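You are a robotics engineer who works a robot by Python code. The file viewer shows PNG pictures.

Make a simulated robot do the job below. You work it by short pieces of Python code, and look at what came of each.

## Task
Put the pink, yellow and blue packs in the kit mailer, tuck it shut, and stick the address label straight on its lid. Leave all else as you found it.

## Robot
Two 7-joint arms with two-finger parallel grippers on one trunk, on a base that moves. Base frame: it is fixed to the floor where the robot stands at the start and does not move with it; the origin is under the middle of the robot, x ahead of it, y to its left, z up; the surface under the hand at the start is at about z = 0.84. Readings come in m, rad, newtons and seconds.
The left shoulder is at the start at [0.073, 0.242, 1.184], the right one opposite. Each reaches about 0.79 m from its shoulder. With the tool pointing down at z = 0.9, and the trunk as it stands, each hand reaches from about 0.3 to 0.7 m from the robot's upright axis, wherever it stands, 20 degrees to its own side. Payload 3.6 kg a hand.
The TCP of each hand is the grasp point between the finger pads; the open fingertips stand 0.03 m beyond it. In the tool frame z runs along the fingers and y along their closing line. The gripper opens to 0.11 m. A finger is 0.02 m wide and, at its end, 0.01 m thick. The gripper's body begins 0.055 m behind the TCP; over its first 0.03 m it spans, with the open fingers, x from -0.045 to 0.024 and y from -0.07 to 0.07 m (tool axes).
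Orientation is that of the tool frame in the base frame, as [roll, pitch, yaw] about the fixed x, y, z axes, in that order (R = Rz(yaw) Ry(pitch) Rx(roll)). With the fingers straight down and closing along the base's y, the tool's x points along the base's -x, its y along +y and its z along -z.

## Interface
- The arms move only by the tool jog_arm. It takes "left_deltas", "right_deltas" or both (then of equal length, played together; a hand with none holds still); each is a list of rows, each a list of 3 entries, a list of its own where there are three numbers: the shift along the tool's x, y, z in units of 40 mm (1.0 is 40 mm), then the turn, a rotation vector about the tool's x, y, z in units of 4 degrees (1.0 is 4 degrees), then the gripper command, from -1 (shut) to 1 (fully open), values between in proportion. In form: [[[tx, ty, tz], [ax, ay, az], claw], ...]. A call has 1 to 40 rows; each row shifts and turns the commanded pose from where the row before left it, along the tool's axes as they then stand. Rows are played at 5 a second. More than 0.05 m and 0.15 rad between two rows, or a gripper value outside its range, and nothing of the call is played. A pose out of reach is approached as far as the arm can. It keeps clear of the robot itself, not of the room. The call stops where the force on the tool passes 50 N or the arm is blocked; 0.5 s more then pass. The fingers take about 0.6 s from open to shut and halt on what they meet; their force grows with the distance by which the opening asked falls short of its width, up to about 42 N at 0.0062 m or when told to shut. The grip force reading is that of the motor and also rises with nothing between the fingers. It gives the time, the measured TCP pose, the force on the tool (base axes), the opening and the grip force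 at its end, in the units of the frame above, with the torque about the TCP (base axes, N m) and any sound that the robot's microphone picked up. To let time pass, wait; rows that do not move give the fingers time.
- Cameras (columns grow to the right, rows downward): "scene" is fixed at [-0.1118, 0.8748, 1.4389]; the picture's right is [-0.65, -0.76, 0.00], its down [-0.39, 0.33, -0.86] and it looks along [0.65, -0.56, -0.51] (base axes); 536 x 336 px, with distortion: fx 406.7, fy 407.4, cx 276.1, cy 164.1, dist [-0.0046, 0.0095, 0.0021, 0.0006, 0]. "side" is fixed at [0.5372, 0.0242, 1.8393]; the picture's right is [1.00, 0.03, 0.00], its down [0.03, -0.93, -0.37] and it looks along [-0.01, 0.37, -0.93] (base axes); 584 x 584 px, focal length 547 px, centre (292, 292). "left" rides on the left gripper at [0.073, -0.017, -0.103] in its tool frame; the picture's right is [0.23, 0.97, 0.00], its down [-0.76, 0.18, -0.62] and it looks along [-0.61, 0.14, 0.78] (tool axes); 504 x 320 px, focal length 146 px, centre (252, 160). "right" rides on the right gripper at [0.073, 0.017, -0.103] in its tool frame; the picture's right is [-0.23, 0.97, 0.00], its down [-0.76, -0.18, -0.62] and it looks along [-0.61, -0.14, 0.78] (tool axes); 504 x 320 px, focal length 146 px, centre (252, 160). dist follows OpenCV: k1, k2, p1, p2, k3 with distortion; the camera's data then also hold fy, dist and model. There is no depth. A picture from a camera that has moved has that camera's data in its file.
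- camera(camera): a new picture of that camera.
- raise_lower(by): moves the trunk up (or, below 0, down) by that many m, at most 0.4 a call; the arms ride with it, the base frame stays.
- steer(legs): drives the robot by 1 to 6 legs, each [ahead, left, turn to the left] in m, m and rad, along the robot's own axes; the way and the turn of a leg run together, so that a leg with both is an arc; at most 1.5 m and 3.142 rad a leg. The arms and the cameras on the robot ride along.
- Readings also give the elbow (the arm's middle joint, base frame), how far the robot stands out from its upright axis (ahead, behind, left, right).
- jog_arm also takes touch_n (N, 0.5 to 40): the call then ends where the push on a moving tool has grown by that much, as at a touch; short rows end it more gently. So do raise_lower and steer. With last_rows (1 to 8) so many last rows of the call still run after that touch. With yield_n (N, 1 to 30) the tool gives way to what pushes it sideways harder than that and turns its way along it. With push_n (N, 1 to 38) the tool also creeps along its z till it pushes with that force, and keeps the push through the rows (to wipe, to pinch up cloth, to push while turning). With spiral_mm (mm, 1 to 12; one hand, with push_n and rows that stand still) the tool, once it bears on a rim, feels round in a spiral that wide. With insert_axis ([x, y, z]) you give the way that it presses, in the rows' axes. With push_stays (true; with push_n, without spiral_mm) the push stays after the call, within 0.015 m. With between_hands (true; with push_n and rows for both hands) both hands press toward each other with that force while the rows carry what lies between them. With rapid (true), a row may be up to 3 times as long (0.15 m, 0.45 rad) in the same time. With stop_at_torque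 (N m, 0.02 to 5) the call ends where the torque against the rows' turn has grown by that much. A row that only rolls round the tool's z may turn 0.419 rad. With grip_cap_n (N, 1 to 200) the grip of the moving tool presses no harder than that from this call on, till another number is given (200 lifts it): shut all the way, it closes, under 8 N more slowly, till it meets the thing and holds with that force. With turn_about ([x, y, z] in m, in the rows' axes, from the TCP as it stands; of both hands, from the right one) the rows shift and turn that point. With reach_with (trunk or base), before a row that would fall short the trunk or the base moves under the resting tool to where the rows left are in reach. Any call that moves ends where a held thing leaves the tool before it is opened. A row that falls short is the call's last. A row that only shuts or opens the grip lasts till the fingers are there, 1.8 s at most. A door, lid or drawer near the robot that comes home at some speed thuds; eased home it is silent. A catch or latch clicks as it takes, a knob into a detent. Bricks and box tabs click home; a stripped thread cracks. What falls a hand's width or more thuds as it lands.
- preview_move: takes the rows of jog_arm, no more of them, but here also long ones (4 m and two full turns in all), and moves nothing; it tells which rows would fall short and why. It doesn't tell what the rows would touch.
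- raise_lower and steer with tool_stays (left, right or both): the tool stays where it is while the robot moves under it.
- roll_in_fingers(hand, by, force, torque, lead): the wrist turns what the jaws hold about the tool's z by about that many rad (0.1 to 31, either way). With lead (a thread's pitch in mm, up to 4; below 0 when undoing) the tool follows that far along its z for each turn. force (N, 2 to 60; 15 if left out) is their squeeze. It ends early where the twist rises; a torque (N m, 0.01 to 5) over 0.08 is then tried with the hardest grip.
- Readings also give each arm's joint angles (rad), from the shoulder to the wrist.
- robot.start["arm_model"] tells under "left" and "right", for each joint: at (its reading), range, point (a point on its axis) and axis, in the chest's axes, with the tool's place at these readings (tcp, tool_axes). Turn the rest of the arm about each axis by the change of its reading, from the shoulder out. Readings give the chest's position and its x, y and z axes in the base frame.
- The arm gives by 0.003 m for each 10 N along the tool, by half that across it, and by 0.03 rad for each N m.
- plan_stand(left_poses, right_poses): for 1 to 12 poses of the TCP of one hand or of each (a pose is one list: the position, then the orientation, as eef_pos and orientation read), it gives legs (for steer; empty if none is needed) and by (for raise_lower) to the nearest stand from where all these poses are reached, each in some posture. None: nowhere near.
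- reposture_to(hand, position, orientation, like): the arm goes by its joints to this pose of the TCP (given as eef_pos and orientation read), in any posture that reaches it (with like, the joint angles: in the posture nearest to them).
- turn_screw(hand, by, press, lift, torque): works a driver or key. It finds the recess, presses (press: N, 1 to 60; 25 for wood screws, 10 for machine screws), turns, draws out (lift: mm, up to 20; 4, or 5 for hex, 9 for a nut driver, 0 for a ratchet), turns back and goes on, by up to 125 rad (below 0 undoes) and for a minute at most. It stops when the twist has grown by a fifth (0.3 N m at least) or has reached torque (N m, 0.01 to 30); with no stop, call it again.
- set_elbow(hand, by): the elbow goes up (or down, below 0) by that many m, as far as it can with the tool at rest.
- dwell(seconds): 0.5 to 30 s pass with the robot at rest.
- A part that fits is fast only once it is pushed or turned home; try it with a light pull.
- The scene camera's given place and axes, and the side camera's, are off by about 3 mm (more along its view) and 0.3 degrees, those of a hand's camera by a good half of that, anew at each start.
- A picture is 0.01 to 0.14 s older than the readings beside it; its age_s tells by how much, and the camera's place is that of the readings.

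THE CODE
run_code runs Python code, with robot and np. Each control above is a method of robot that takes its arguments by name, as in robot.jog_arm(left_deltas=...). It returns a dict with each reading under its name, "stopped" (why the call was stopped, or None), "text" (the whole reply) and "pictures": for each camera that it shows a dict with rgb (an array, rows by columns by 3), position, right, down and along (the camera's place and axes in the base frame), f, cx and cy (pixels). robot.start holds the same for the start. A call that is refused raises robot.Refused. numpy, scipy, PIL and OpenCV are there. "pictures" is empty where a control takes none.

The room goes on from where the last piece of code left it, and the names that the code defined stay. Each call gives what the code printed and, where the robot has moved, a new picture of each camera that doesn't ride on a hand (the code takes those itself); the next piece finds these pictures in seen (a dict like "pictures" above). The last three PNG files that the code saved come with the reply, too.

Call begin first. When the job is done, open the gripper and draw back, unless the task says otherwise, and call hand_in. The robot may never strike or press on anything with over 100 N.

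Request:
begin()

```text
The code runs in /workdir/runs/start0.
time_s: 0.0
left_eef_pos: [0.3374, 0.3727, 1.1039]
left_orientation: [3.141, 0.0, -3.14]
left_force: [-0.2, 0.1, -0.2]
left_torque: [0.02, -0.01, 0.0]
left_grip_width: 0.1104
left_grasp_force: 0.0
left_joint angles: [0.237, 2.175, -0.014, 2.244, 2.55, -1.513, 1.002]
left_elbow: [0.088, 0.5003, 1.3628]
right_eef_pos: [0.4686, -0.0586, 1.0868]
right_orientation: [-3.141, 0.0, -3.14]
right_force: [0.9, 0.2, 0.0]
right_torque: [0.04, 0.0, 0.03]
right_grip_width: 0.11
right_grasp_force: 0.1
right_joint angles: [2.136, 0.354, -1.81, 1.676, -1.728, 1.747, -2.428]
right_elbow: [0.3519, -0.3224, 1.2999]
trunk travel left (down, up): [-0.3, 0.463]
robot x, y, heading: [0.0019, -0.0004, 0.0]
stands out: [0.527, 0.27, 0.578, 0.388]
chest position: [0.0534, 0.0011, 1.1859]
chest axes: [[0.989, 0.0, -0.1479], [0.0, 1.0, -0.0001], [0.1479, 0.0001, 0.989]]
at 0 s; pictures: scene, side
```

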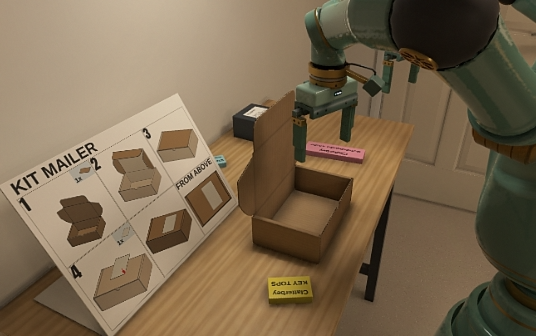

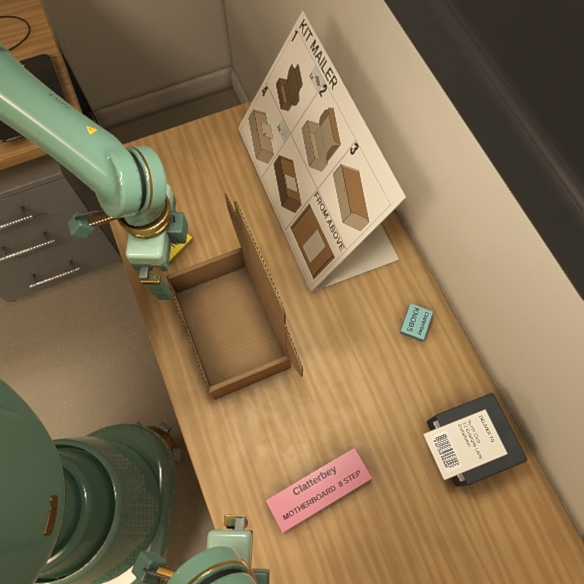

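```python
from PIL import Image
import numpy as np, cv2
print(robot.start.keys())
def save(p,name,s=2,crop=None):
    im=Image.fromarray(p['rgb'])
    if crop: im=im.crop(crop)
    im=im.resize((int(im.width*s),int(im.height*s)),Image.LANCZOS); im.save(name)
P={}
for c in ['scene','side','left','right']:
    r=robot.camera(camera=c)
    P[c]=r['pictures'][c]
    print(c,{k:v for k,v in P[c].items() if k!='rgb'})
save(P['scene'],'a.png',4,(0,80,260,336))
save(P['left'],'b.png',2.5)
save(P['right'],'c.png',2.5)
print(robot.start['arm_model'])
```

```text
dict_keys(['stopped', 'text', 'time_s', 'left_eef_pos', 'left_orientation', 'left_force', 'left_torque', 'left_grip_width', 'left_grasp_force', 'left_joint angles', 'left_elbow', 'right_eef_pos', 'right_orientation', 'right_force', 'right_torque', 'right_grip_width', 'right_grasp_force', 'right_joint angles', 'right_elbow', 'trunk travel left (down, up)', 'robot x, y, heading', 'stands out', 'chest position', 'chest axes', 'pictures', 'arm_model'])
scene {'position': array([-0.1118,  0.8748,  1.4389]), 'right': array([-0.6485, -0.7612,  0.    ]), 'down': array([-0.3905,  0.3326, -0.8584]), 'along': array([ 0.6535, -0.5567, -0.5129]), 'f': 406.7, 'cx': 276.1, 'cy': 164.1, 'fy': 407.4, 'dist': array([-0.0046,  0.0095,  0.0021,  0.0006,  0.    ]), 'model': 'radial', 'age_s': 0.015}
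side {'position': array([0.5372, 0.0242, 1.8393]), 'right': array([0.9996, 0.027 , 0.    ]), 'down': array([ 0.0252, -0.9301, -0.3665]), 'along': array([-0.0099,  0.3664, -0.9304]), 'f': 547.0, 'cx': 292.0, 'cy': 292.0, 'age_s': 0.021}
left {'position': array([0.2648, 0.3551, 1.2058]), 'right': array([-0.2278,  0.9737,  0.0014]), 'down': array([0.7608, 0.1771, 0.6243]), 'along': array([ 0.6076,  0.1433, -0.7812]), 'f': 146.5, 'cx': 252.0, 'cy': 160.0, 'age_s': 0.018}
right {'position': array([ 0.3953, -0.0421,  1.1901]), 'right': array([ 2.258e-01,  9.742e-01, -7.000e-04]), 'down': array([ 0.7632, -0.1765,  0.6216]), 'along': array([ 0.6055, -0.1408, -0.7833]), 'f': 146.5, 'cx': 252.0, 'cy': 160.0, 'age_s': 0.045}
{'left': {'at': [0.23649, 2.17503, -0.01361, 2.24397, 2.54975, -1.51372, 1.00147], 'range': [[-1.15192, 2.96706], [-0.40143, 2.56563], [-2.56563, 2.56563], [0.03491, 2.51327], [-2.86234, 2.86234], [-2.86234, 2.86234], [-3.00197, 3.00197]], 'point': [[0.0194, 0.1735, 0.0002], [0.0194, 0.2415, 0.0002], [0.0069, 0.3186, 0.0519], [0.0062, 0.4985, 0.1791], [0.0988, 0.4707, 0.1802], [0.2643, 0.3714, 0.147], [0.2725, 0.3714, 0.0926]], 'axis': [[0.0, -1.0, -0.0001], [0.972, 0.0, 0.2348], [0.1334, -0.8229, -0.5524], [0.18, 0.5682, -0.803], [-0.8452, 0.507, 0.1693], [-0.7952, -0.4679, 0.3857], [-0.149, -0.0008, 0.9888]], 'slides': [False, False, False, False, False, False, False], 'tcp': [0.2926, 0.3715, -0.0409], 'tool_axes': [[-0.9888, -0.0009, -0.149], [-0.001, 1.0, 0.0006], [0.149, 0.0008, -0.9888]]}, 'right': {'at': [2.13558, 0.35413, -1.80921, 1.67621, -1.7277, 1.74707, -2.42828], 'range': [[-1.15192, 2.96706], [-0.40143, 2.56563], [-2.56563, 2.56563], [0.03491, 2.51327], [-2.86234, 2.86234], [-2.86234, 2.86234], [-3.00197, 3.00197]], 'point': [[0.0194, -0.1738, 0.0002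], [0.0194, -0.2419, 0.0002], [0.0935, -0.2743, 0.0472], [0.2785, -0.3235, 0.1564], [0.3327, -0.2439, 0.1643], [0.3965, -0.0592, 0.1503], [0.4046, -0.0592, 0.0959]], 'axis': [[0.0, -1.0, -0.0001], [0.5356, 0.0001, -0.8444], [0.7921, -0.3468, 0.5024], [-0.4514, 0.2214, 0.8644], [0.3254, 0.9429, -0.0716], [-0.4868, 0.6546, -0.5784], [0.1475, -0.0001, -0.9891]], 'slides': [False, False, False, False, False, False, False], 'tcp': [0.4245, -0.0592, -0.0377], 'tool_axes': [[-0.9891, -0.0004, -0.1475], [-0.0003, 1.0, -0.0002], [0.1475, -0.0001, -0.9891]]}}
at 0 s; pictures: a.png, b.png, c.png
```

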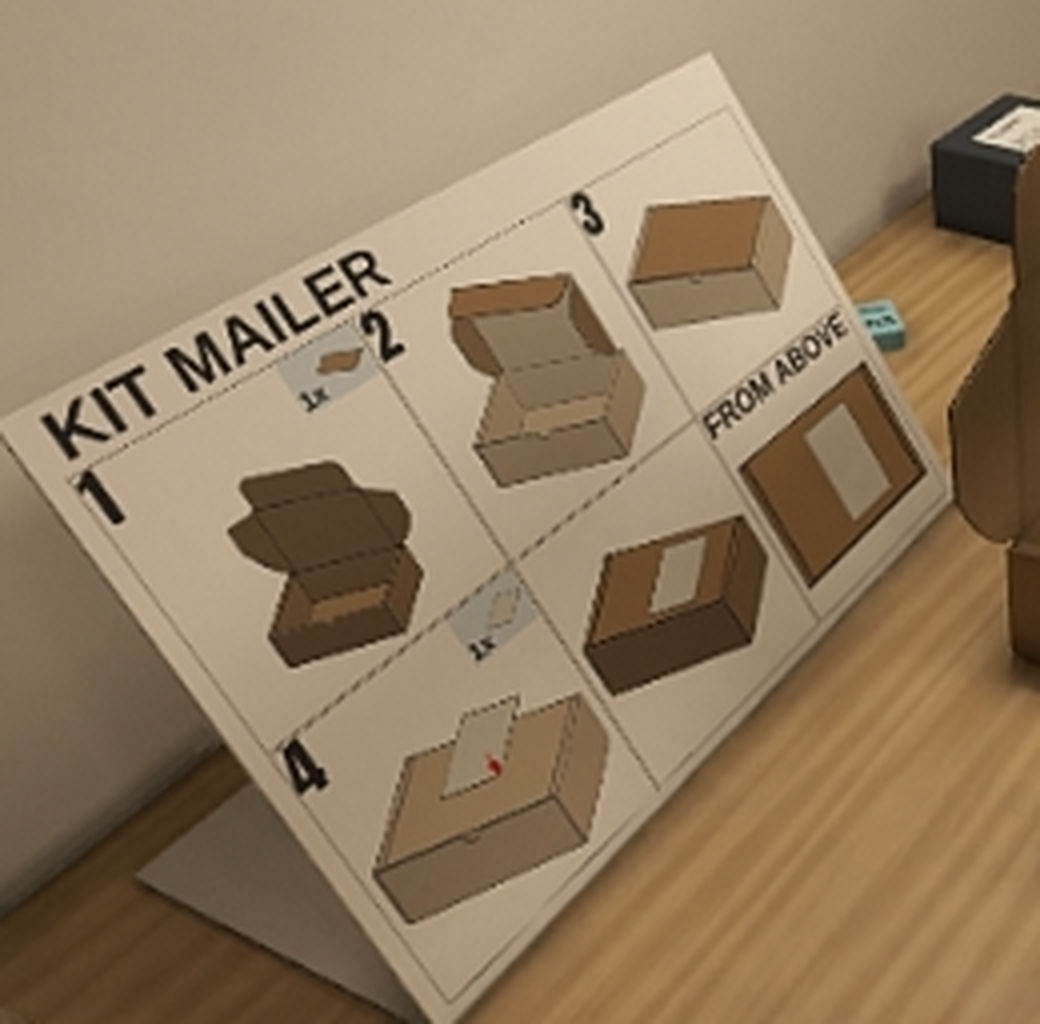

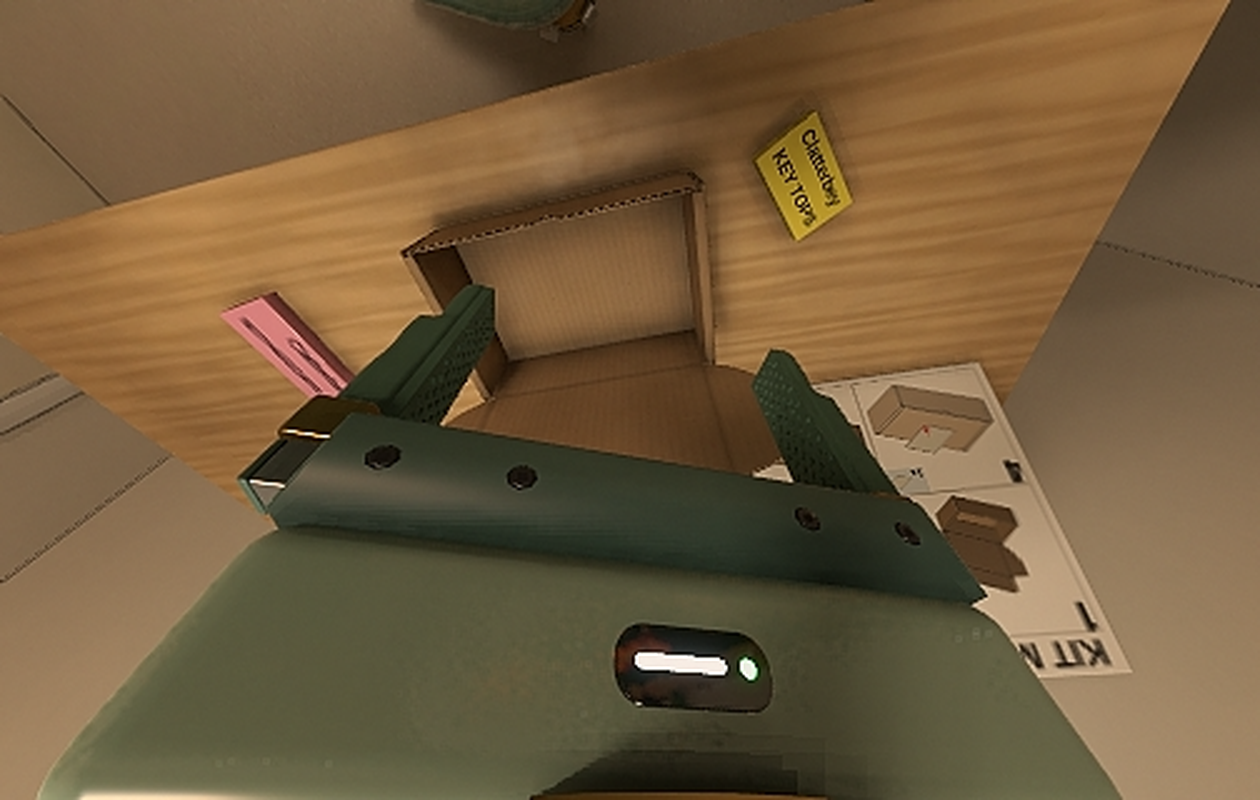

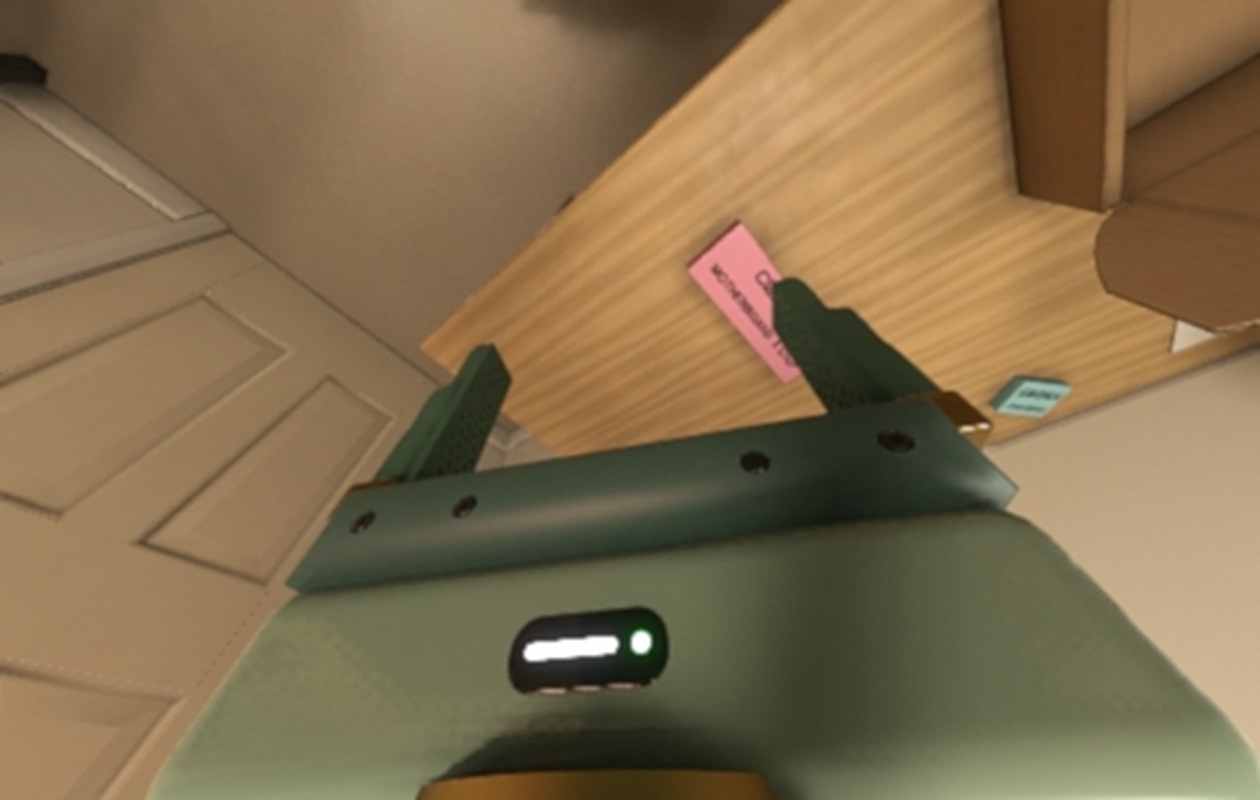

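```python
save(P['side'],'a.png',4,(130,170,340,420))
save(P['side'],'b.png',4,(380,280,560,510))
save(P['scene'],'c.png',4,(200,70,420,320))
```

```text
at 0 s; pictures: a.png, b.png, c.png
```

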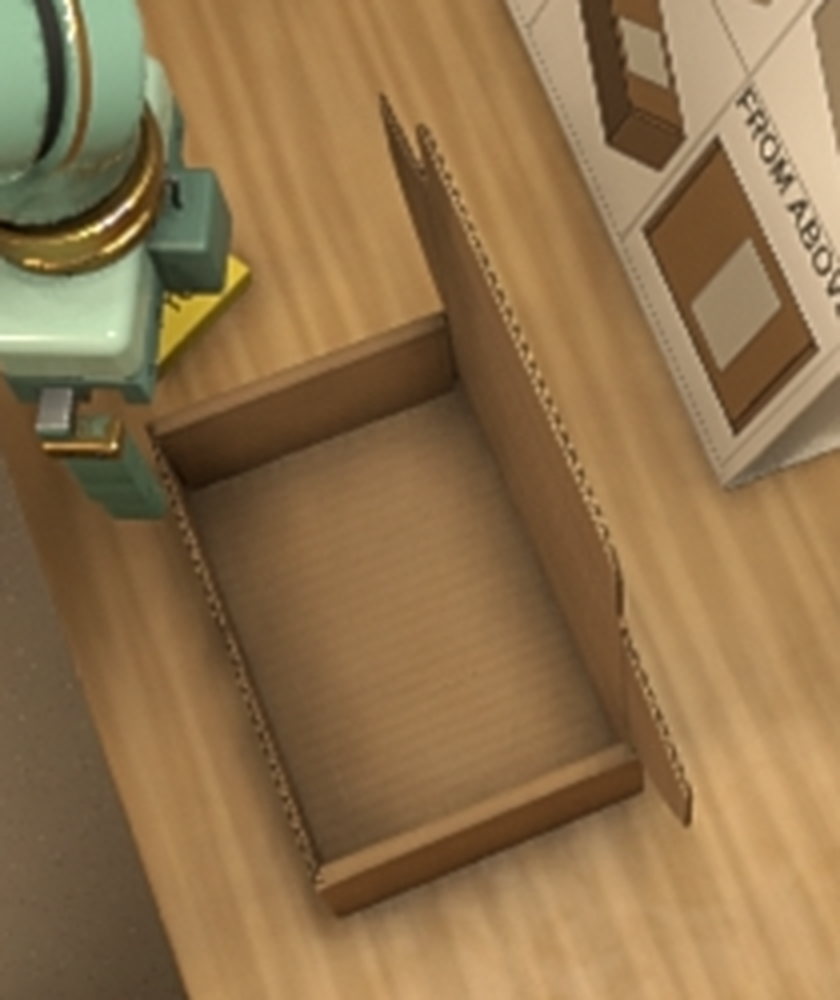

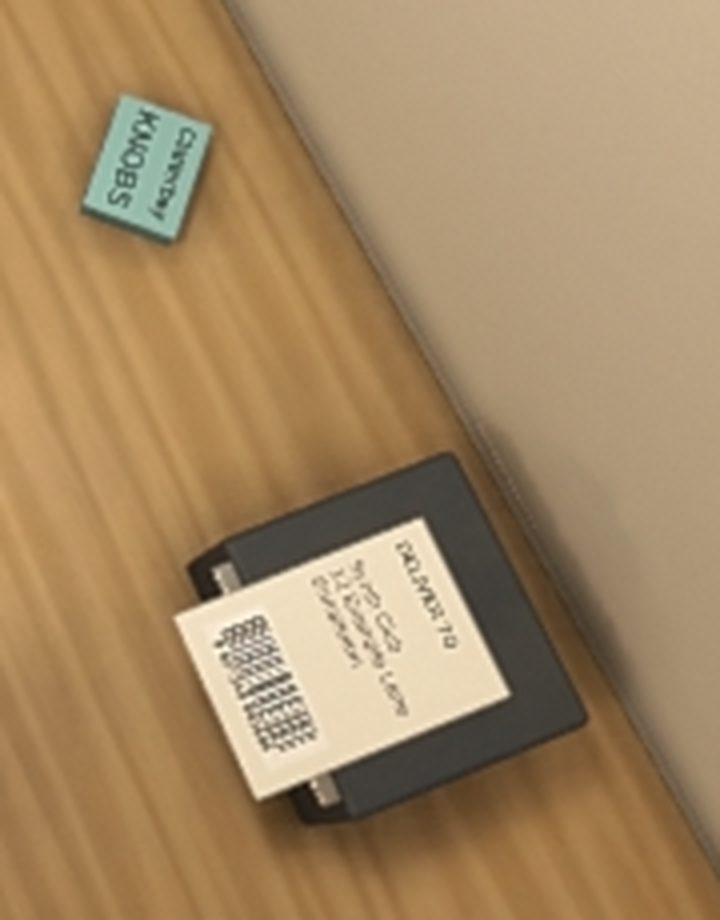

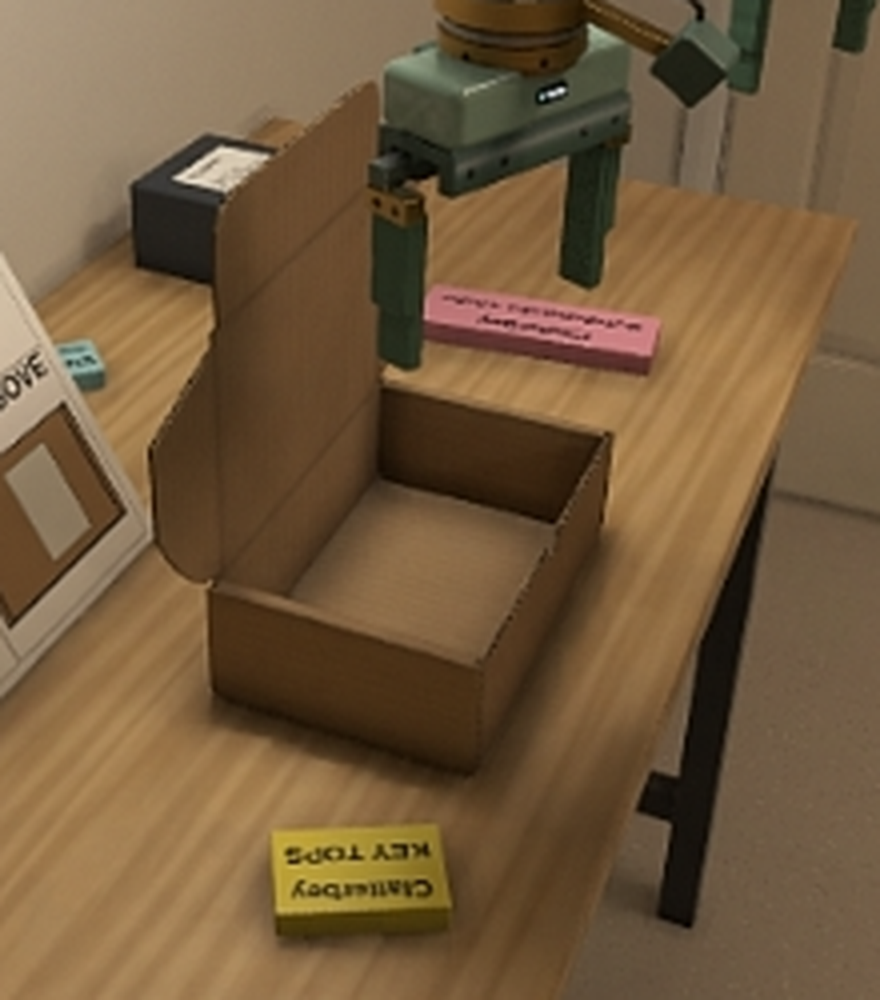

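```python
save(P['side'],'a.png',4.5,(225,0,425,300))
```

```text
at 0 s; pictures: a.png
```

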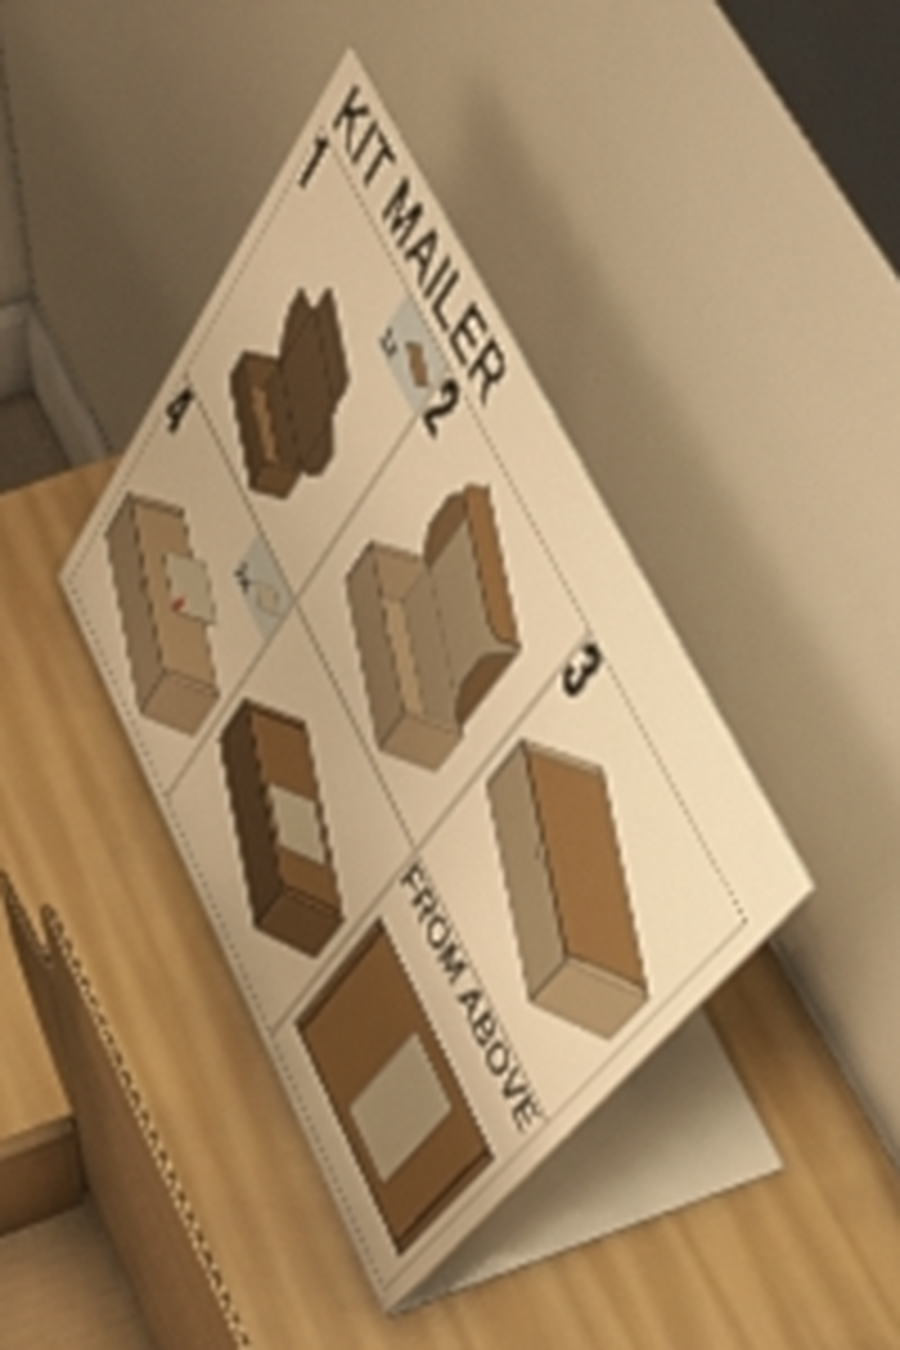

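```python
from scipy.spatial.transform import Rotation as Rot
np.set_printoptions(precision=4,suppress=True)
def ray(p,u,v):
    fy=p.get('fy',p['f'])
    x=(u-p['cx'])/p['f']; y=(v-p['cy'])/fy
    if 'dist' in p:
        K=np.array([[p['f'],0,p['cx']],[0,fy,p['cy']],[0,0,1]])
        x,y=cv2.undistortPoints(np.array([[[u,v]]],float),K,np.array(p['dist']))[0,0]
    d=x*np.array(p['right'])+y*np.array(p['down'])+np.array(p['along'])
    return np.array(p['position']),d/np.linalg.norm(d)
def onz(p,u,v,z):
    o,d=ray(p,u,v); return o+d*(z-o[2])/d[2]
def tri(*obs):
    A=np.zeros((3,3));b=np.zeros(3);rs=[]
    for p,u,v in obs:
        o,d=ray(p,u,v);M=np.eye(3)-np.outer(d,d);A+=M;b+=M@o;rs.append((o,M))
    X=np.linalg.solve(A,b)
    return X,[round(float(np.linalg.norm(M@(X-o))),4) for o,M in rs]
def proj(p,X):
    X=np.atleast_2d(X)-np.array(p['position'])
    c=np.stack([X@np.array(p['right']),X@np.array(p['down']),X@np.array(p['along'])],1)
    fy=p.get('fy',p['f'])
    K=np.array([[p['f'],0,p['cx']],[0,fy,p['cy']],[0,0,1]])
    return cv2.projectPoints(c,np.zeros(3),np.zeros(3),K,np.array(p.get('dist',np.zeros(5)),float))[0][:,0]
sd=lambda u,v:(P['side'],130+u/4,170+v/4)
sc=lambda u,v:(P['scene'],200+u/4,70+v/4)
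sd2=lambda u,v:(P['side'],380+u/4,280+v/4)
lf=lambda u,v:(P['left'],u/2.5,v/2.5)
rt=lambda u,v:(P['right'],u/2.5,v/2.5)
print('FL top',tri(sd(150,428),sc(480,665),lf(703,180)))
print('FR top',tri(sd(318,882),sc(612,432),lf(403,253)))
print('BL top',tri(sd(445,315),sc(210,585),lf(714,365)))
print('BR top',tri(sd(640,760),sc(382,378)))
print('floor BR', onz(*sc(380,478),0.843), 'floor BL',onz(*sd(458,388),0.843))
print('FL bottom',onz(*sc(472,772),0.84),'FR bottom',onz(*sd(338,915),0.84))
print('flap top L',tri(sd(420,128),sc(218,205)))
print('flap top R',tri(sd(618,560),sc(375,82)))
print('wing L tip',tri(sd(383,95),sc(150,450)))
print('yellow',tri(sc(272,830),lf(800,240)),tri(sc(440,825),lf(755,160)),tri(sc(452,900),lf(815,111)),tri(sc(277,908),lf(853,203)))
print('pink',tri((P['side'],266.5,498),sc(655,350),rt(740,222)),tri((P['side'],283,531),sc(660,318),rt(688,267)))
print('blue',tri(sd2(125,95),rt(1072,382)),tri(sd2(82,205),rt(1018,377)))
print('label',tri(sd2(420,518),sc(172,178)),tri(sd2(510,695),sc(222,145)))
print('printer',tri(sd2(455,452),sc(132,185)),tri(sd2(588,718),sc(210,133)))
```

```text
FL top (array([0.295 , 0.4142, 0.9104]), [0.0019, 0.0018, 0.0033])
FR top (array([0.3913, 0.2048, 0.9122]), [0.0009, 0.0002, 0.0009])
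BL top (array([0.4311, 0.476 , 0.9122]), [0.0023, 0.0011, 0.0021])
BR top (array([0.5281, 0.2637, 0.9097]), [0.0011, 0.0011])
floor BR [0.5184 0.2737 0.843 ] floor BL [0.4305 0.4675 0.843 ]
FL bottom [0.297  0.4143 0.84  ] FR bottom [0.391  0.2048 0.84  ]
flap top L (array([0.4405, 0.4547, 1.1173]), [0.0021, 0.0021])
flap top R (array([0.5204, 0.2832, 1.1135]), [0.001, 0.001])
wing L tip (array([0.4099, 0.5233, 1.0259]), [0.0003, 0.0003])
yellow (array([0.3208, 0.5268, 0.8564]), [0.0002, 0.0002]) (array([0.2737, 0.4614, 0.8531]), [0.0005, 0.0005]) (array([0.2352, 0.4911, 0.8562]), [0.0, 0.0]) (array([0.2831, 0.5551, 0.857 ]), [0.0004, 0.0004])
pink (array([0.4911, 0.0338, 0.8588]), [0.005, 0.0019, 0.0046]) (array([ 0.5213, -0.014 ,  0.8545]), [0.0026, 0.003, 0.0051])
blue (array([0.7564, 0.4009, 0.8422]), [0.0034, 0.0034]) (array([0.7361, 0.3435, 0.8382]), [0.0002, 0.0002])
label (array([0.8571, 0.1862, 0.9138]), [0.0007, 0.0007]) (array([0.8858, 0.1149, 0.9135]), [0.0003, 0.0003])
printer (array([0.8749, 0.2141, 0.9103]), [0.0008, 0.0008]) (array([0.9156, 0.1059, 0.9128]), [0.0015, 0.0015])
at 0 s; pictures: none, as the robot has not moved
```

```python
from scipy.spatial.transform import Slerp
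S=dict(robot.start)
GR={'left':0.11,'right':0.11}
def upd(r):
    global S
    for k,v in r.items():
        if k!='pictures': S[k]=v
    return r
def pose(h):
    return np.array(S[h+'_eef_pos'],float),Rot.from_euler('xyz',S[h+'_orientation']).as_matrix()
def claw(w): return float(np.clip(2*w/0.11-1,-1,1))
def interp(p0,R0,p1,R1,n):
    rv=Rot.from_matrix(R0.T@R1).as_rotvec()
    return [(p0+(p1-p0)*k/n,R0@Rot.from_rotvec(rv*k/n).as_matrix()) for k in range(1,n+1)]
def nsteps(p0,R0,p1,R1,ds,da):
    return max(1,int(np.ceil(np.linalg.norm(p1-p0)/ds)),int(np.ceil(Rot.from_matrix(R0.T@R1).magnitude()/da)))
def torows(p,R,path,w):
    rows=[]
    for i,(q,Q) in enumerate(path):
        ww=w[i] if isinstance(w,(list,np.ndarray)) else w
        rows.append([(R.T@(q-p)/0.04).tolist(),(np.degrees(Rot.from_matrix(R.T@Q).as_rotvec())/4).tolist(),claw(ww)])
        p,R=q,Q
    return rows
TH=np.radians(24.5)
RT=Rot.from_euler('z',TH).as_matrix()
def T(u,v,z): return RT@np.array([u,v,z],float)
def toT(p): return RT.T@np.array(p,float)
def brief(hs=('left','right')):
    for h in hs:
        p,R=pose(h)
        print(h,'T',toT(p),'z',toT(R[:,2]).round(2),'y',toT(R[:,1]).round(2),'F',toT(S[h+'_force']).round(1),'w',S[h+'_grip_width'],S[h+'_grasp_force'])
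    if S.get('stopped'): print('STOPPED',S['stopped'])
    for l in S['text'].split('\n'):
        if any(k in l.lower() for k in ['sound','heard','click','thud','short','microph']): print('>>',l)
def move(left=None,right=None,ds=0.03,da=0.12,wl=None,wr=None,hold=0,quiet=False,**kw):
    # left/right: (p,R) or list of them, base frame
    tg={}
    for h,t in (('left',left),('right',right)):
        if t is None: continue
        tg[h]=t if isinstance(t,list) else [t]
    if wl is not None: GR['left']=wl
    if wr is not None: GR['right']=wr
    cur={h:pose(h) for h in tg}; paths={h:[] for h in tg}
    for i in range(len(list(tg.values())[0])):
        nx={h:(cur[h][0] if tg[h][i][0] is None else np.array(tg[h][i][0],float),cur[h][1] if tg[h][i][1] is None else tg[h][i][1]) for h in tg}
        n=max(nsteps(*cur[h],*nx[h],ds,da) for h in tg)
        for h in tg: paths[h]+=interp(*cur[h],*nx[h],n); cur[h]=nx[h]
    for h in tg: paths[h]+=[cur[h]]*hold
    rows={h:torows(*pose(h),paths[h],GR[h]) for h in tg}
    N=len(list(rows.values())[0])
    for i in range(0,N,40):
        r=upd(robot.jog_arm(**{h+'_deltas':rows[h][i:i+40] for h in tg},**kw))
        if r['stopped']: break
    if not quiet: brief(tuple(tg))
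    return r
def mv(h,p=None,R=None,w=None,**kw):
    return move(**{h:(p,R),'w'+h[0]:w},**kw)
def grip(h,w,n=4,**kw):
    GR[h]=w
    r=upd(robot.jog_arm(**{h+'_deltas':[[[0,0,0],[0,0,0],claw(w)]]*n},**kw)); brief((h,)); return r
def ori(z,y):
    # tool z and y given in the table frame
    z=np.array(z,float);z/=np.linalg.norm(z);y=np.array(y,float);y-=z*(y@z);y/=np.linalg.norm(y)
    return RT@np.stack([np.cross(y,z),y,z],1)
def down(a=0):
    a=np.radians(a); return ori([0,0,-1],[-np.sin(a),np.cos(a),0])
def cam(c):
    r=robot.camera(camera=c); P[c]=r['pictures'][c]; return P[c]
P0=dict(P)
for u,v in [(150,335),(180,420),(215,520)]: print('edge',toT(onz(P['side'],u,v,0.84)))
for u,v in [(0,237),(400,125),(880,0)]: print('edge',toT(onz(*lf(u,v),0.84)))
for n,pts in {'pink':[(266.5,498),(283,531),(372,480),(355,448)],'blue':[(411.2,303.7),(433,311),(423.5,339),(400.5,331)]}.items():
    print(n,[toT(onz(P['side'],u,v,0.858)) for u,v in pts])
print('label',[toT(onz(*sd2(u,v),0.9135)) for u,v in [(174,616),(420,518),(510,695),(257,800)]])
print('card',[toT(onz(P['side'],u,v,0.84)) for u,v in [(238,128),(312,291),(399,259)]],toT(tri((P['side'],406,197),(P['scene'],177.5,93))[0]),toT(tri((P['side'],302.5,10),(P['scene'],-1,185))[0]))
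move(left=(pose('left')[0]+[0,0,0.08],None),right=(pose('right')[0]+[0,0,0.1],None))
print(S['text'])
```

```text
edge [0.369  0.1862 0.84  ]
edge [0.3705 0.0125 0.84  ]
edge [ 0.3716 -0.1682  0.84  ]
edge [ 0.3653 -0.3861  0.84  ]
edge [0.3631 0.0316 0.84  ]
edge [0.3657 0.3925 0.84  ]
pink [array([ 0.4652, -0.1704,  0.858 ]), array([ 0.4712, -0.2281,  0.858 ]), array([ 0.6409, -0.2138,  0.858 ]), array([ 0.6369, -0.155 ,  0.858 ])]
blue [array([0.8501, 0.0442, 0.858 ]), array([0.8814, 0.0149, 0.858 ]), array([ 0.8387, -0.0272,  0.858 ]), array([0.8063, 0.0035, 0.858 ])]
label [array([ 0.7427, -0.1815,  0.9135]), array([ 0.8566, -0.1862,  0.9135]), array([ 0.854 , -0.2627,  0.9135]), array([ 0.7395, -0.2582,  0.9135])]
card [array([0.6947, 0.57  , 0.84  ]), array([0.6894, 0.1484, 0.84  ]), array([0.8784, 0.1435, 0.84  ])] [0.8365 0.143  1.1034] [0.8431 0.5634 1.1053]
left T [0.46   0.1983 1.1833] z [ 0.  0. -1.] y [0.41 0.91 0.  ] F [-0.6 -0.1 -0.2] w 0.1104 0.1
right T [ 0.4005 -0.2471  1.1875] z [-0.  0. -1.] y [ 0.41  0.91 -0.  ] F [-0.1  0.   0.7] w 0.11 0.1
time_s: 2.0
left_eef_pos: [0.3364, 0.3712, 1.1833]
left_orientation: [3.141, 0.0, -3.14]
left_force: [-0.5, -0.3, -0.2]
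left_torque: [-0.01, -0.03, 0.0]
left_grip_width: 0.1104
left_grasp_force: 0.1
left_joint angles: [0.323, 2.32, 0.049, 2.103, 2.85, -1.691, 0.932]
left_elbow: [0.0634, 0.4717, 1.3958]
right_eef_pos: [0.4669, -0.0588, 1.1875]
right_orientation: [-3.141, -0.002, -3.14]
right_force: [-0.1, 0.0, 0.7]
right_torque: [0.02, 0.01, 0.01]
right_grip_width: 0.11
right_grasp_force: 0.1
right_joint angles: [2.325, 0.318, -1.78, 1.522, -1.637, 1.955, -2.628]
right_elbow: [0.3283, -0.3126, 1.3547]
left joints allow a turn about the tool's z of: [4.363, -2.094]
right joints allow a turn about the tool's z of: [6.109, -0.349]
trunk travel left (down, up): [-0.3, 0.463]
robot x, y, heading: [0.0019, -0.0004, 0.0]
stands out: [0.523, 0.27, 0.546, 0.38]
chest position: [0.0532, 0.001, 1.1859]
chest axes: [[0.989, 0.0, -0.1477], [0.0, 1.0, 0.0], [0.1477, 0.0, 0.989]]
at 2 s; pictures: scene, side
```

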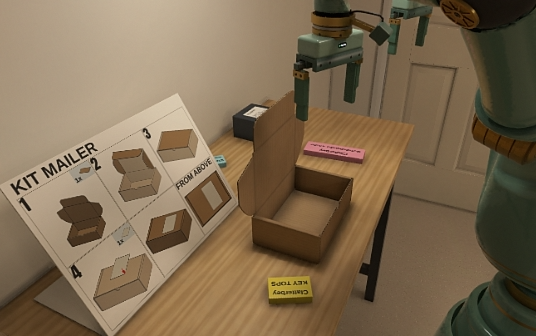

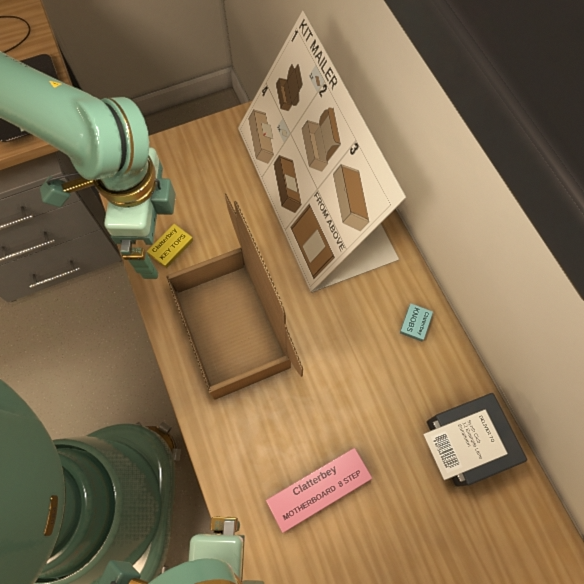

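```python
r=upd(robot.steer(legs=[[0,0,float(TH)],[0.0,0.12,0]]))
print(S['text']); brief()
print(toT([*S['robot x, y, heading'][:2],0]))
```

```text
time_s: 5.3
left_eef_pos: [0.1027, 0.5859, 1.1834]
left_orientation: [-3.141, -0.001, -2.715]
left_force: [-1.1, -0.2, 0.7]
left_torque: [0.03, 0.02, -0.03]
left_grip_width: 0.1104
left_grasp_force: 0.0
left_joint angles: [0.323, 2.32, 0.051, 2.103, 2.85, -1.691, 0.932]
left_elbow: [-0.1858, 0.5614, 1.4024]
right_eef_pos: [0.4001, 0.247, 1.1874]
right_orientation: [3.141, -0.003, -2.713]
right_force: [-0.6, 0.1, -0.3]
right_torque: [0.01, 0.04, -0.01]
right_grip_width: 0.11
right_grasp_force: 0.0
right_joint angles: [2.325, 0.316, -1.78, 1.52, -1.637, 1.955, -2.628]
right_elbow: [0.3796, -0.039, 1.351]
trunk travel left (down, up): [-0.3, 0.463]
robot x, y, heading: [-0.0483, 0.1085, 0.424]
stands out: [0.523, 0.306, 0.546, 0.38]
chest position: [0.0004, 0.1304, 1.187]
chest axes: [[0.9001, 0.4098, -0.1479], [-0.4143, 0.9101, 0.0004], [0.1347, 0.0609, 0.989]]
left T [0.3364 0.4906 1.1834] z [-0. -0. -1.] y [ 0.  1. -0.] F [-1.1  0.3  0.7] w 0.1104 0.0
right T [0.4665 0.0588 1.1874] z [-0.  0. -1.] y [-0.  1.  0.] F [-0.5  0.3 -0.3] w 0.11 0.0
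[0.001  0.1188 0.    ]
at 5 s; pictures: scene, side
```

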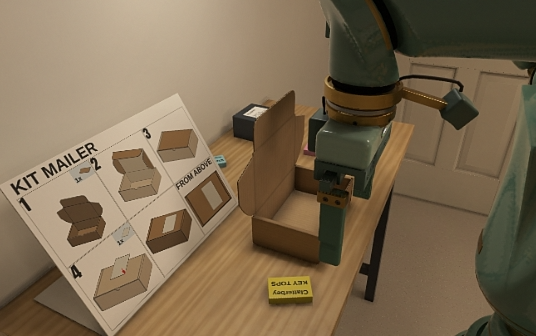

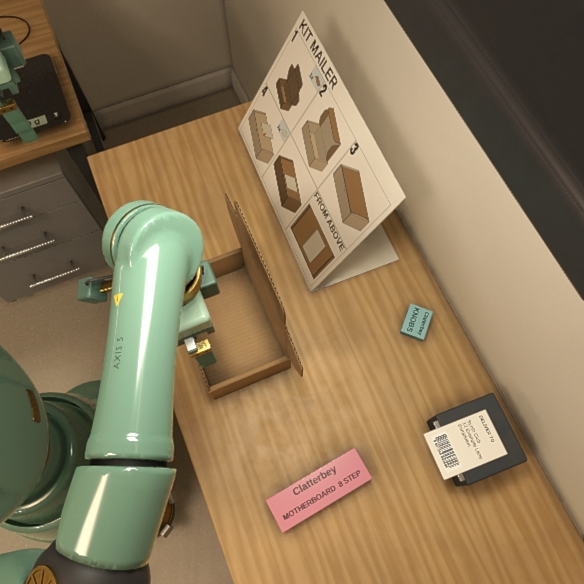

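```python
mv('right',T(0.45,0.10,1.10),ori([0.5,0,-0.866],[0,1,0]))
cam('right'); save(P['right'],'a.png',2.5); Pr1=P['right']
print(S['text'])
```

```text
right T [0.4514 0.1    1.0994] z [ 0.5   0.   -0.87] y [-0.  1.  0.] F [-0.1  0.   0.2] w 0.11 0.1
time_s: 6.8
left_eef_pos: [0.1026, 0.5861, 1.1833]
left_orientation: [-3.141, -0.001, -2.715]
left_force: [0.1, 0.1, 0.2]
left_torque: [0.0, 0.03, 0.01]
left_grip_width: 0.1104
left_grasp_force: 0.0
left_joint angles: [0.323, 2.32, 0.051, 2.103, 2.85, -1.691, 0.932]
left_elbow: [-0.1858, 0.5614, 1.4024]
right_eef_pos: [0.3693, 0.2782, 1.0994]
right_orientation: [3.14, 0.525, -2.712]
right_force: [-0.1, 0.0, 0.2]
right_torque: [0.02, 0.0, -0.03]
right_grip_width: 0.11
right_grasp_force: 0.1
right_joint angles: [2.258, 0.276, -1.829, 2.023, -2.143, 1.592, -1.857]
right_elbow: [0.3842, -0.0217, 1.3358]
right joints allow a turn about the tool's z of: [5.411, -1.222]
trunk travel left (down, up): [-0.3, 0.463]
robot x, y, heading: [-0.0483, 0.1084, 0.424]
stands out: [0.475, 0.306, 0.546, 0.362]
chest position: [0.0002, 0.1306, 1.187]
chest axes: [[0.9001, 0.4098, -0.1478], [-0.4143, 0.9101, 0.0], [0.1345, 0.0612, 0.989]]
at 7 s; pictures: scene, side, a.png
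```

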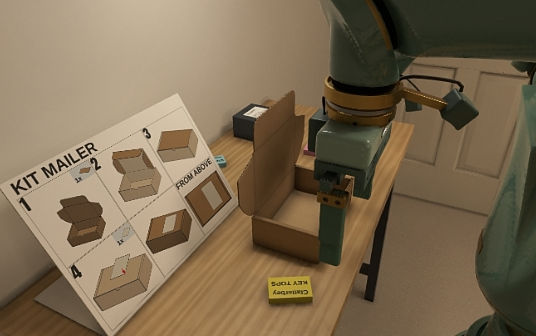

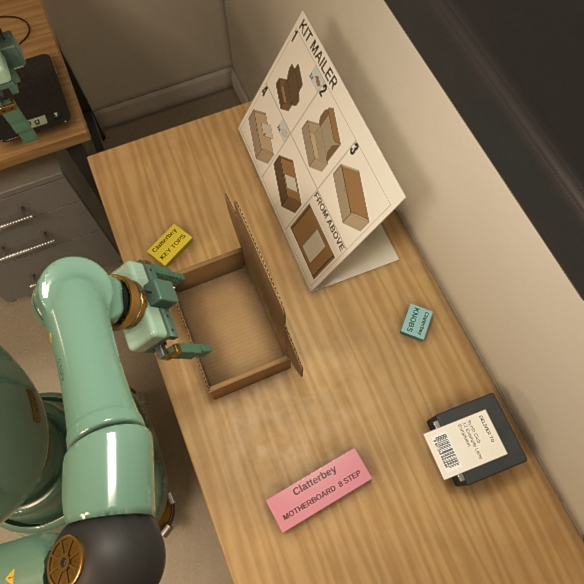

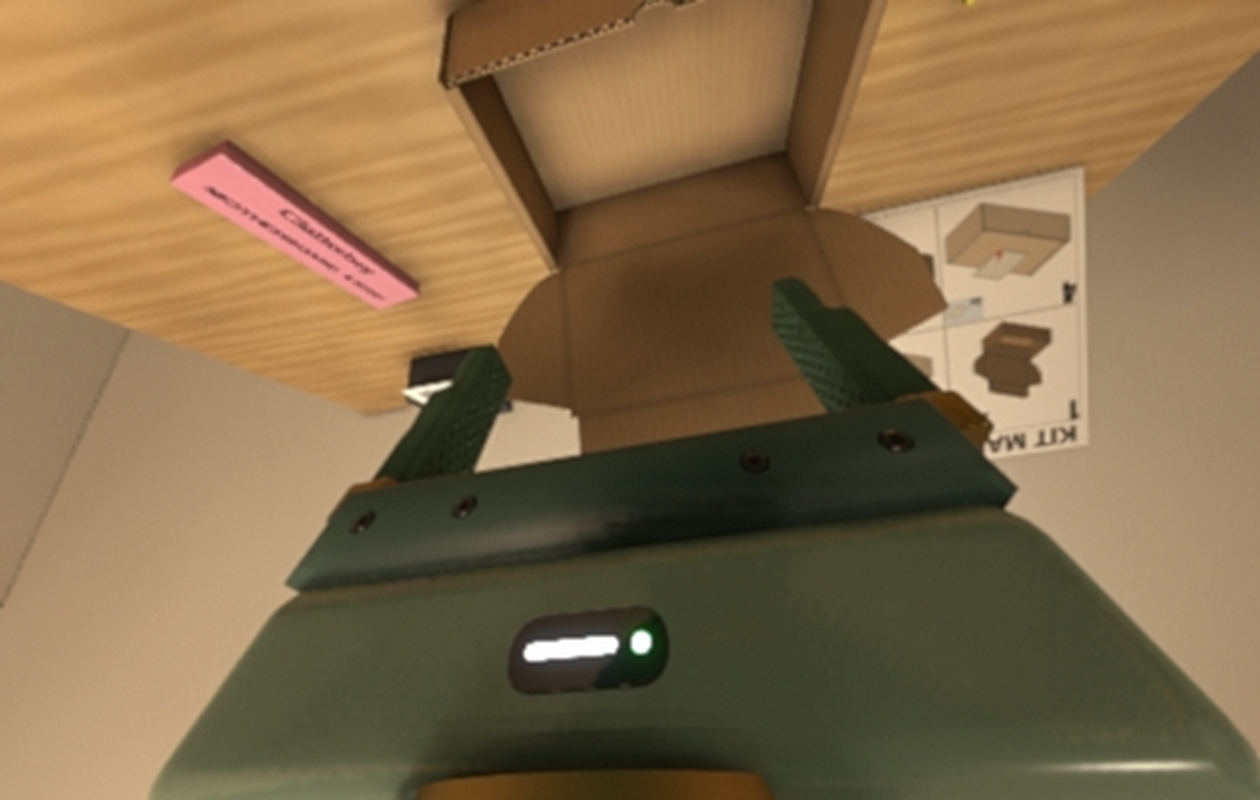

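```python
from PIL import ImageDraw
def rect(p,fn,xr,yr,s=3000,grid=0.02,name=None,marks=()):
    # fn(x,y)-> table-frame points ; x to the right, y up
    W=int(abs(xr[1]-xr[0])*s);H=int(abs(yr[1]-yr[0])*s)
    xs=np.linspace(xr[0],xr[1],W);ys=np.linspace(yr[1],yr[0],H)
    X,Y=np.meshgrid(xs,ys)
    Q=np.stack([np.broadcast_to(c,X.shape) for c in fn(X,Y)],-1).reshape(-1,3)@RT.T
    D=Q-np.array(p['position']); z=D@np.array(p['along']); x=D@np.array(p['right'])/z; y=D@np.array(p['down'])/z
    if 'dist' in p:
        k1,k2,p1,p2,k3=p['dist'];r2=x*x+y*y;k=1+k1*r2+k2*r2*r2
        x,y=x*k+2*p1*x*y+p2*(r2+2*x*x),y*k+p1*(r2+2*y*y)+2*p2*x*y
    mu=(x*p['f']+p['cx']-0.5).reshape(H,W).astype('f4');mv_=(y*p.get('fy',p['f'])+p['cy']-0.5).reshape(H,W).astype('f4')
    im=Image.fromarray(cv2.remap(p['rgb'],mu,mv_,cv2.INTER_CUBIC))
    d=ImageDraw.Draw(im,'RGBA')
    fx=lambda x:(x-xr[0])/(xr[1]-xr[0])*(W-1); fy=lambda y:(yr[1]-y)/(yr[1]-yr[0])*(H-1)
    if grid:
        for x in np.arange(np.ceil(min(xr)/grid)*grid,max(xr),grid):
            d.line([fx(x),0,fx(x),H],fill=(0,255,255,55)); d.text((fx(x)+2,2),'%.2f'%x,fill=(255,255,255,255))
        for y in np.arange(np.ceil(min(yr)/grid)*grid,max(yr),grid):
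            d.line([0,fy(y),W,fy(y)],fill=(0,255,255,55)); d.text((2,fy(y)+2),'%.2f'%y,fill=(255,255,255,255))
    for x,y in marks: d.ellipse([fx(x)-3,fy(y)-3,fx(x)+3,fy(y)+3],fill=(255,0,0,255))
    if name: im.save(name)
    return im
def top(p,z,ur,vr,name,s=3000,**kw):  # picture: v to the left, u up
    return rect(p,lambda X,Y:(Y,X,z),(vr[1],vr[0]),ur,s=s,name=name,**kw)
mv('right',T(0.44,0.12,1.09),ori([0.72,0,-0.69],[0,1,0]))
cam('right'); Pr2=P['right']
rect(Pr2,lambda X,Y:(0.588+0*Y,X,Y),(0.33,-0.06),(0.84,1.14),name='a.png')
top(cam('side'),0.911,(0.40,0.64),(-0.06,0.33),'b.png')
top(P['side'],0.857,(0.40,0.92),(-0.28,0.42),'c.png',s=1900)
```

```text
right T [0.4403 0.119  1.0901] z [ 0.72 -0.   -0.69] y [0. 1. 0.] F [-0.2  0.8  0.2] w 0.11 0.1
at 8 s; pictures: scene, side, a.png, b.png, c.png
```

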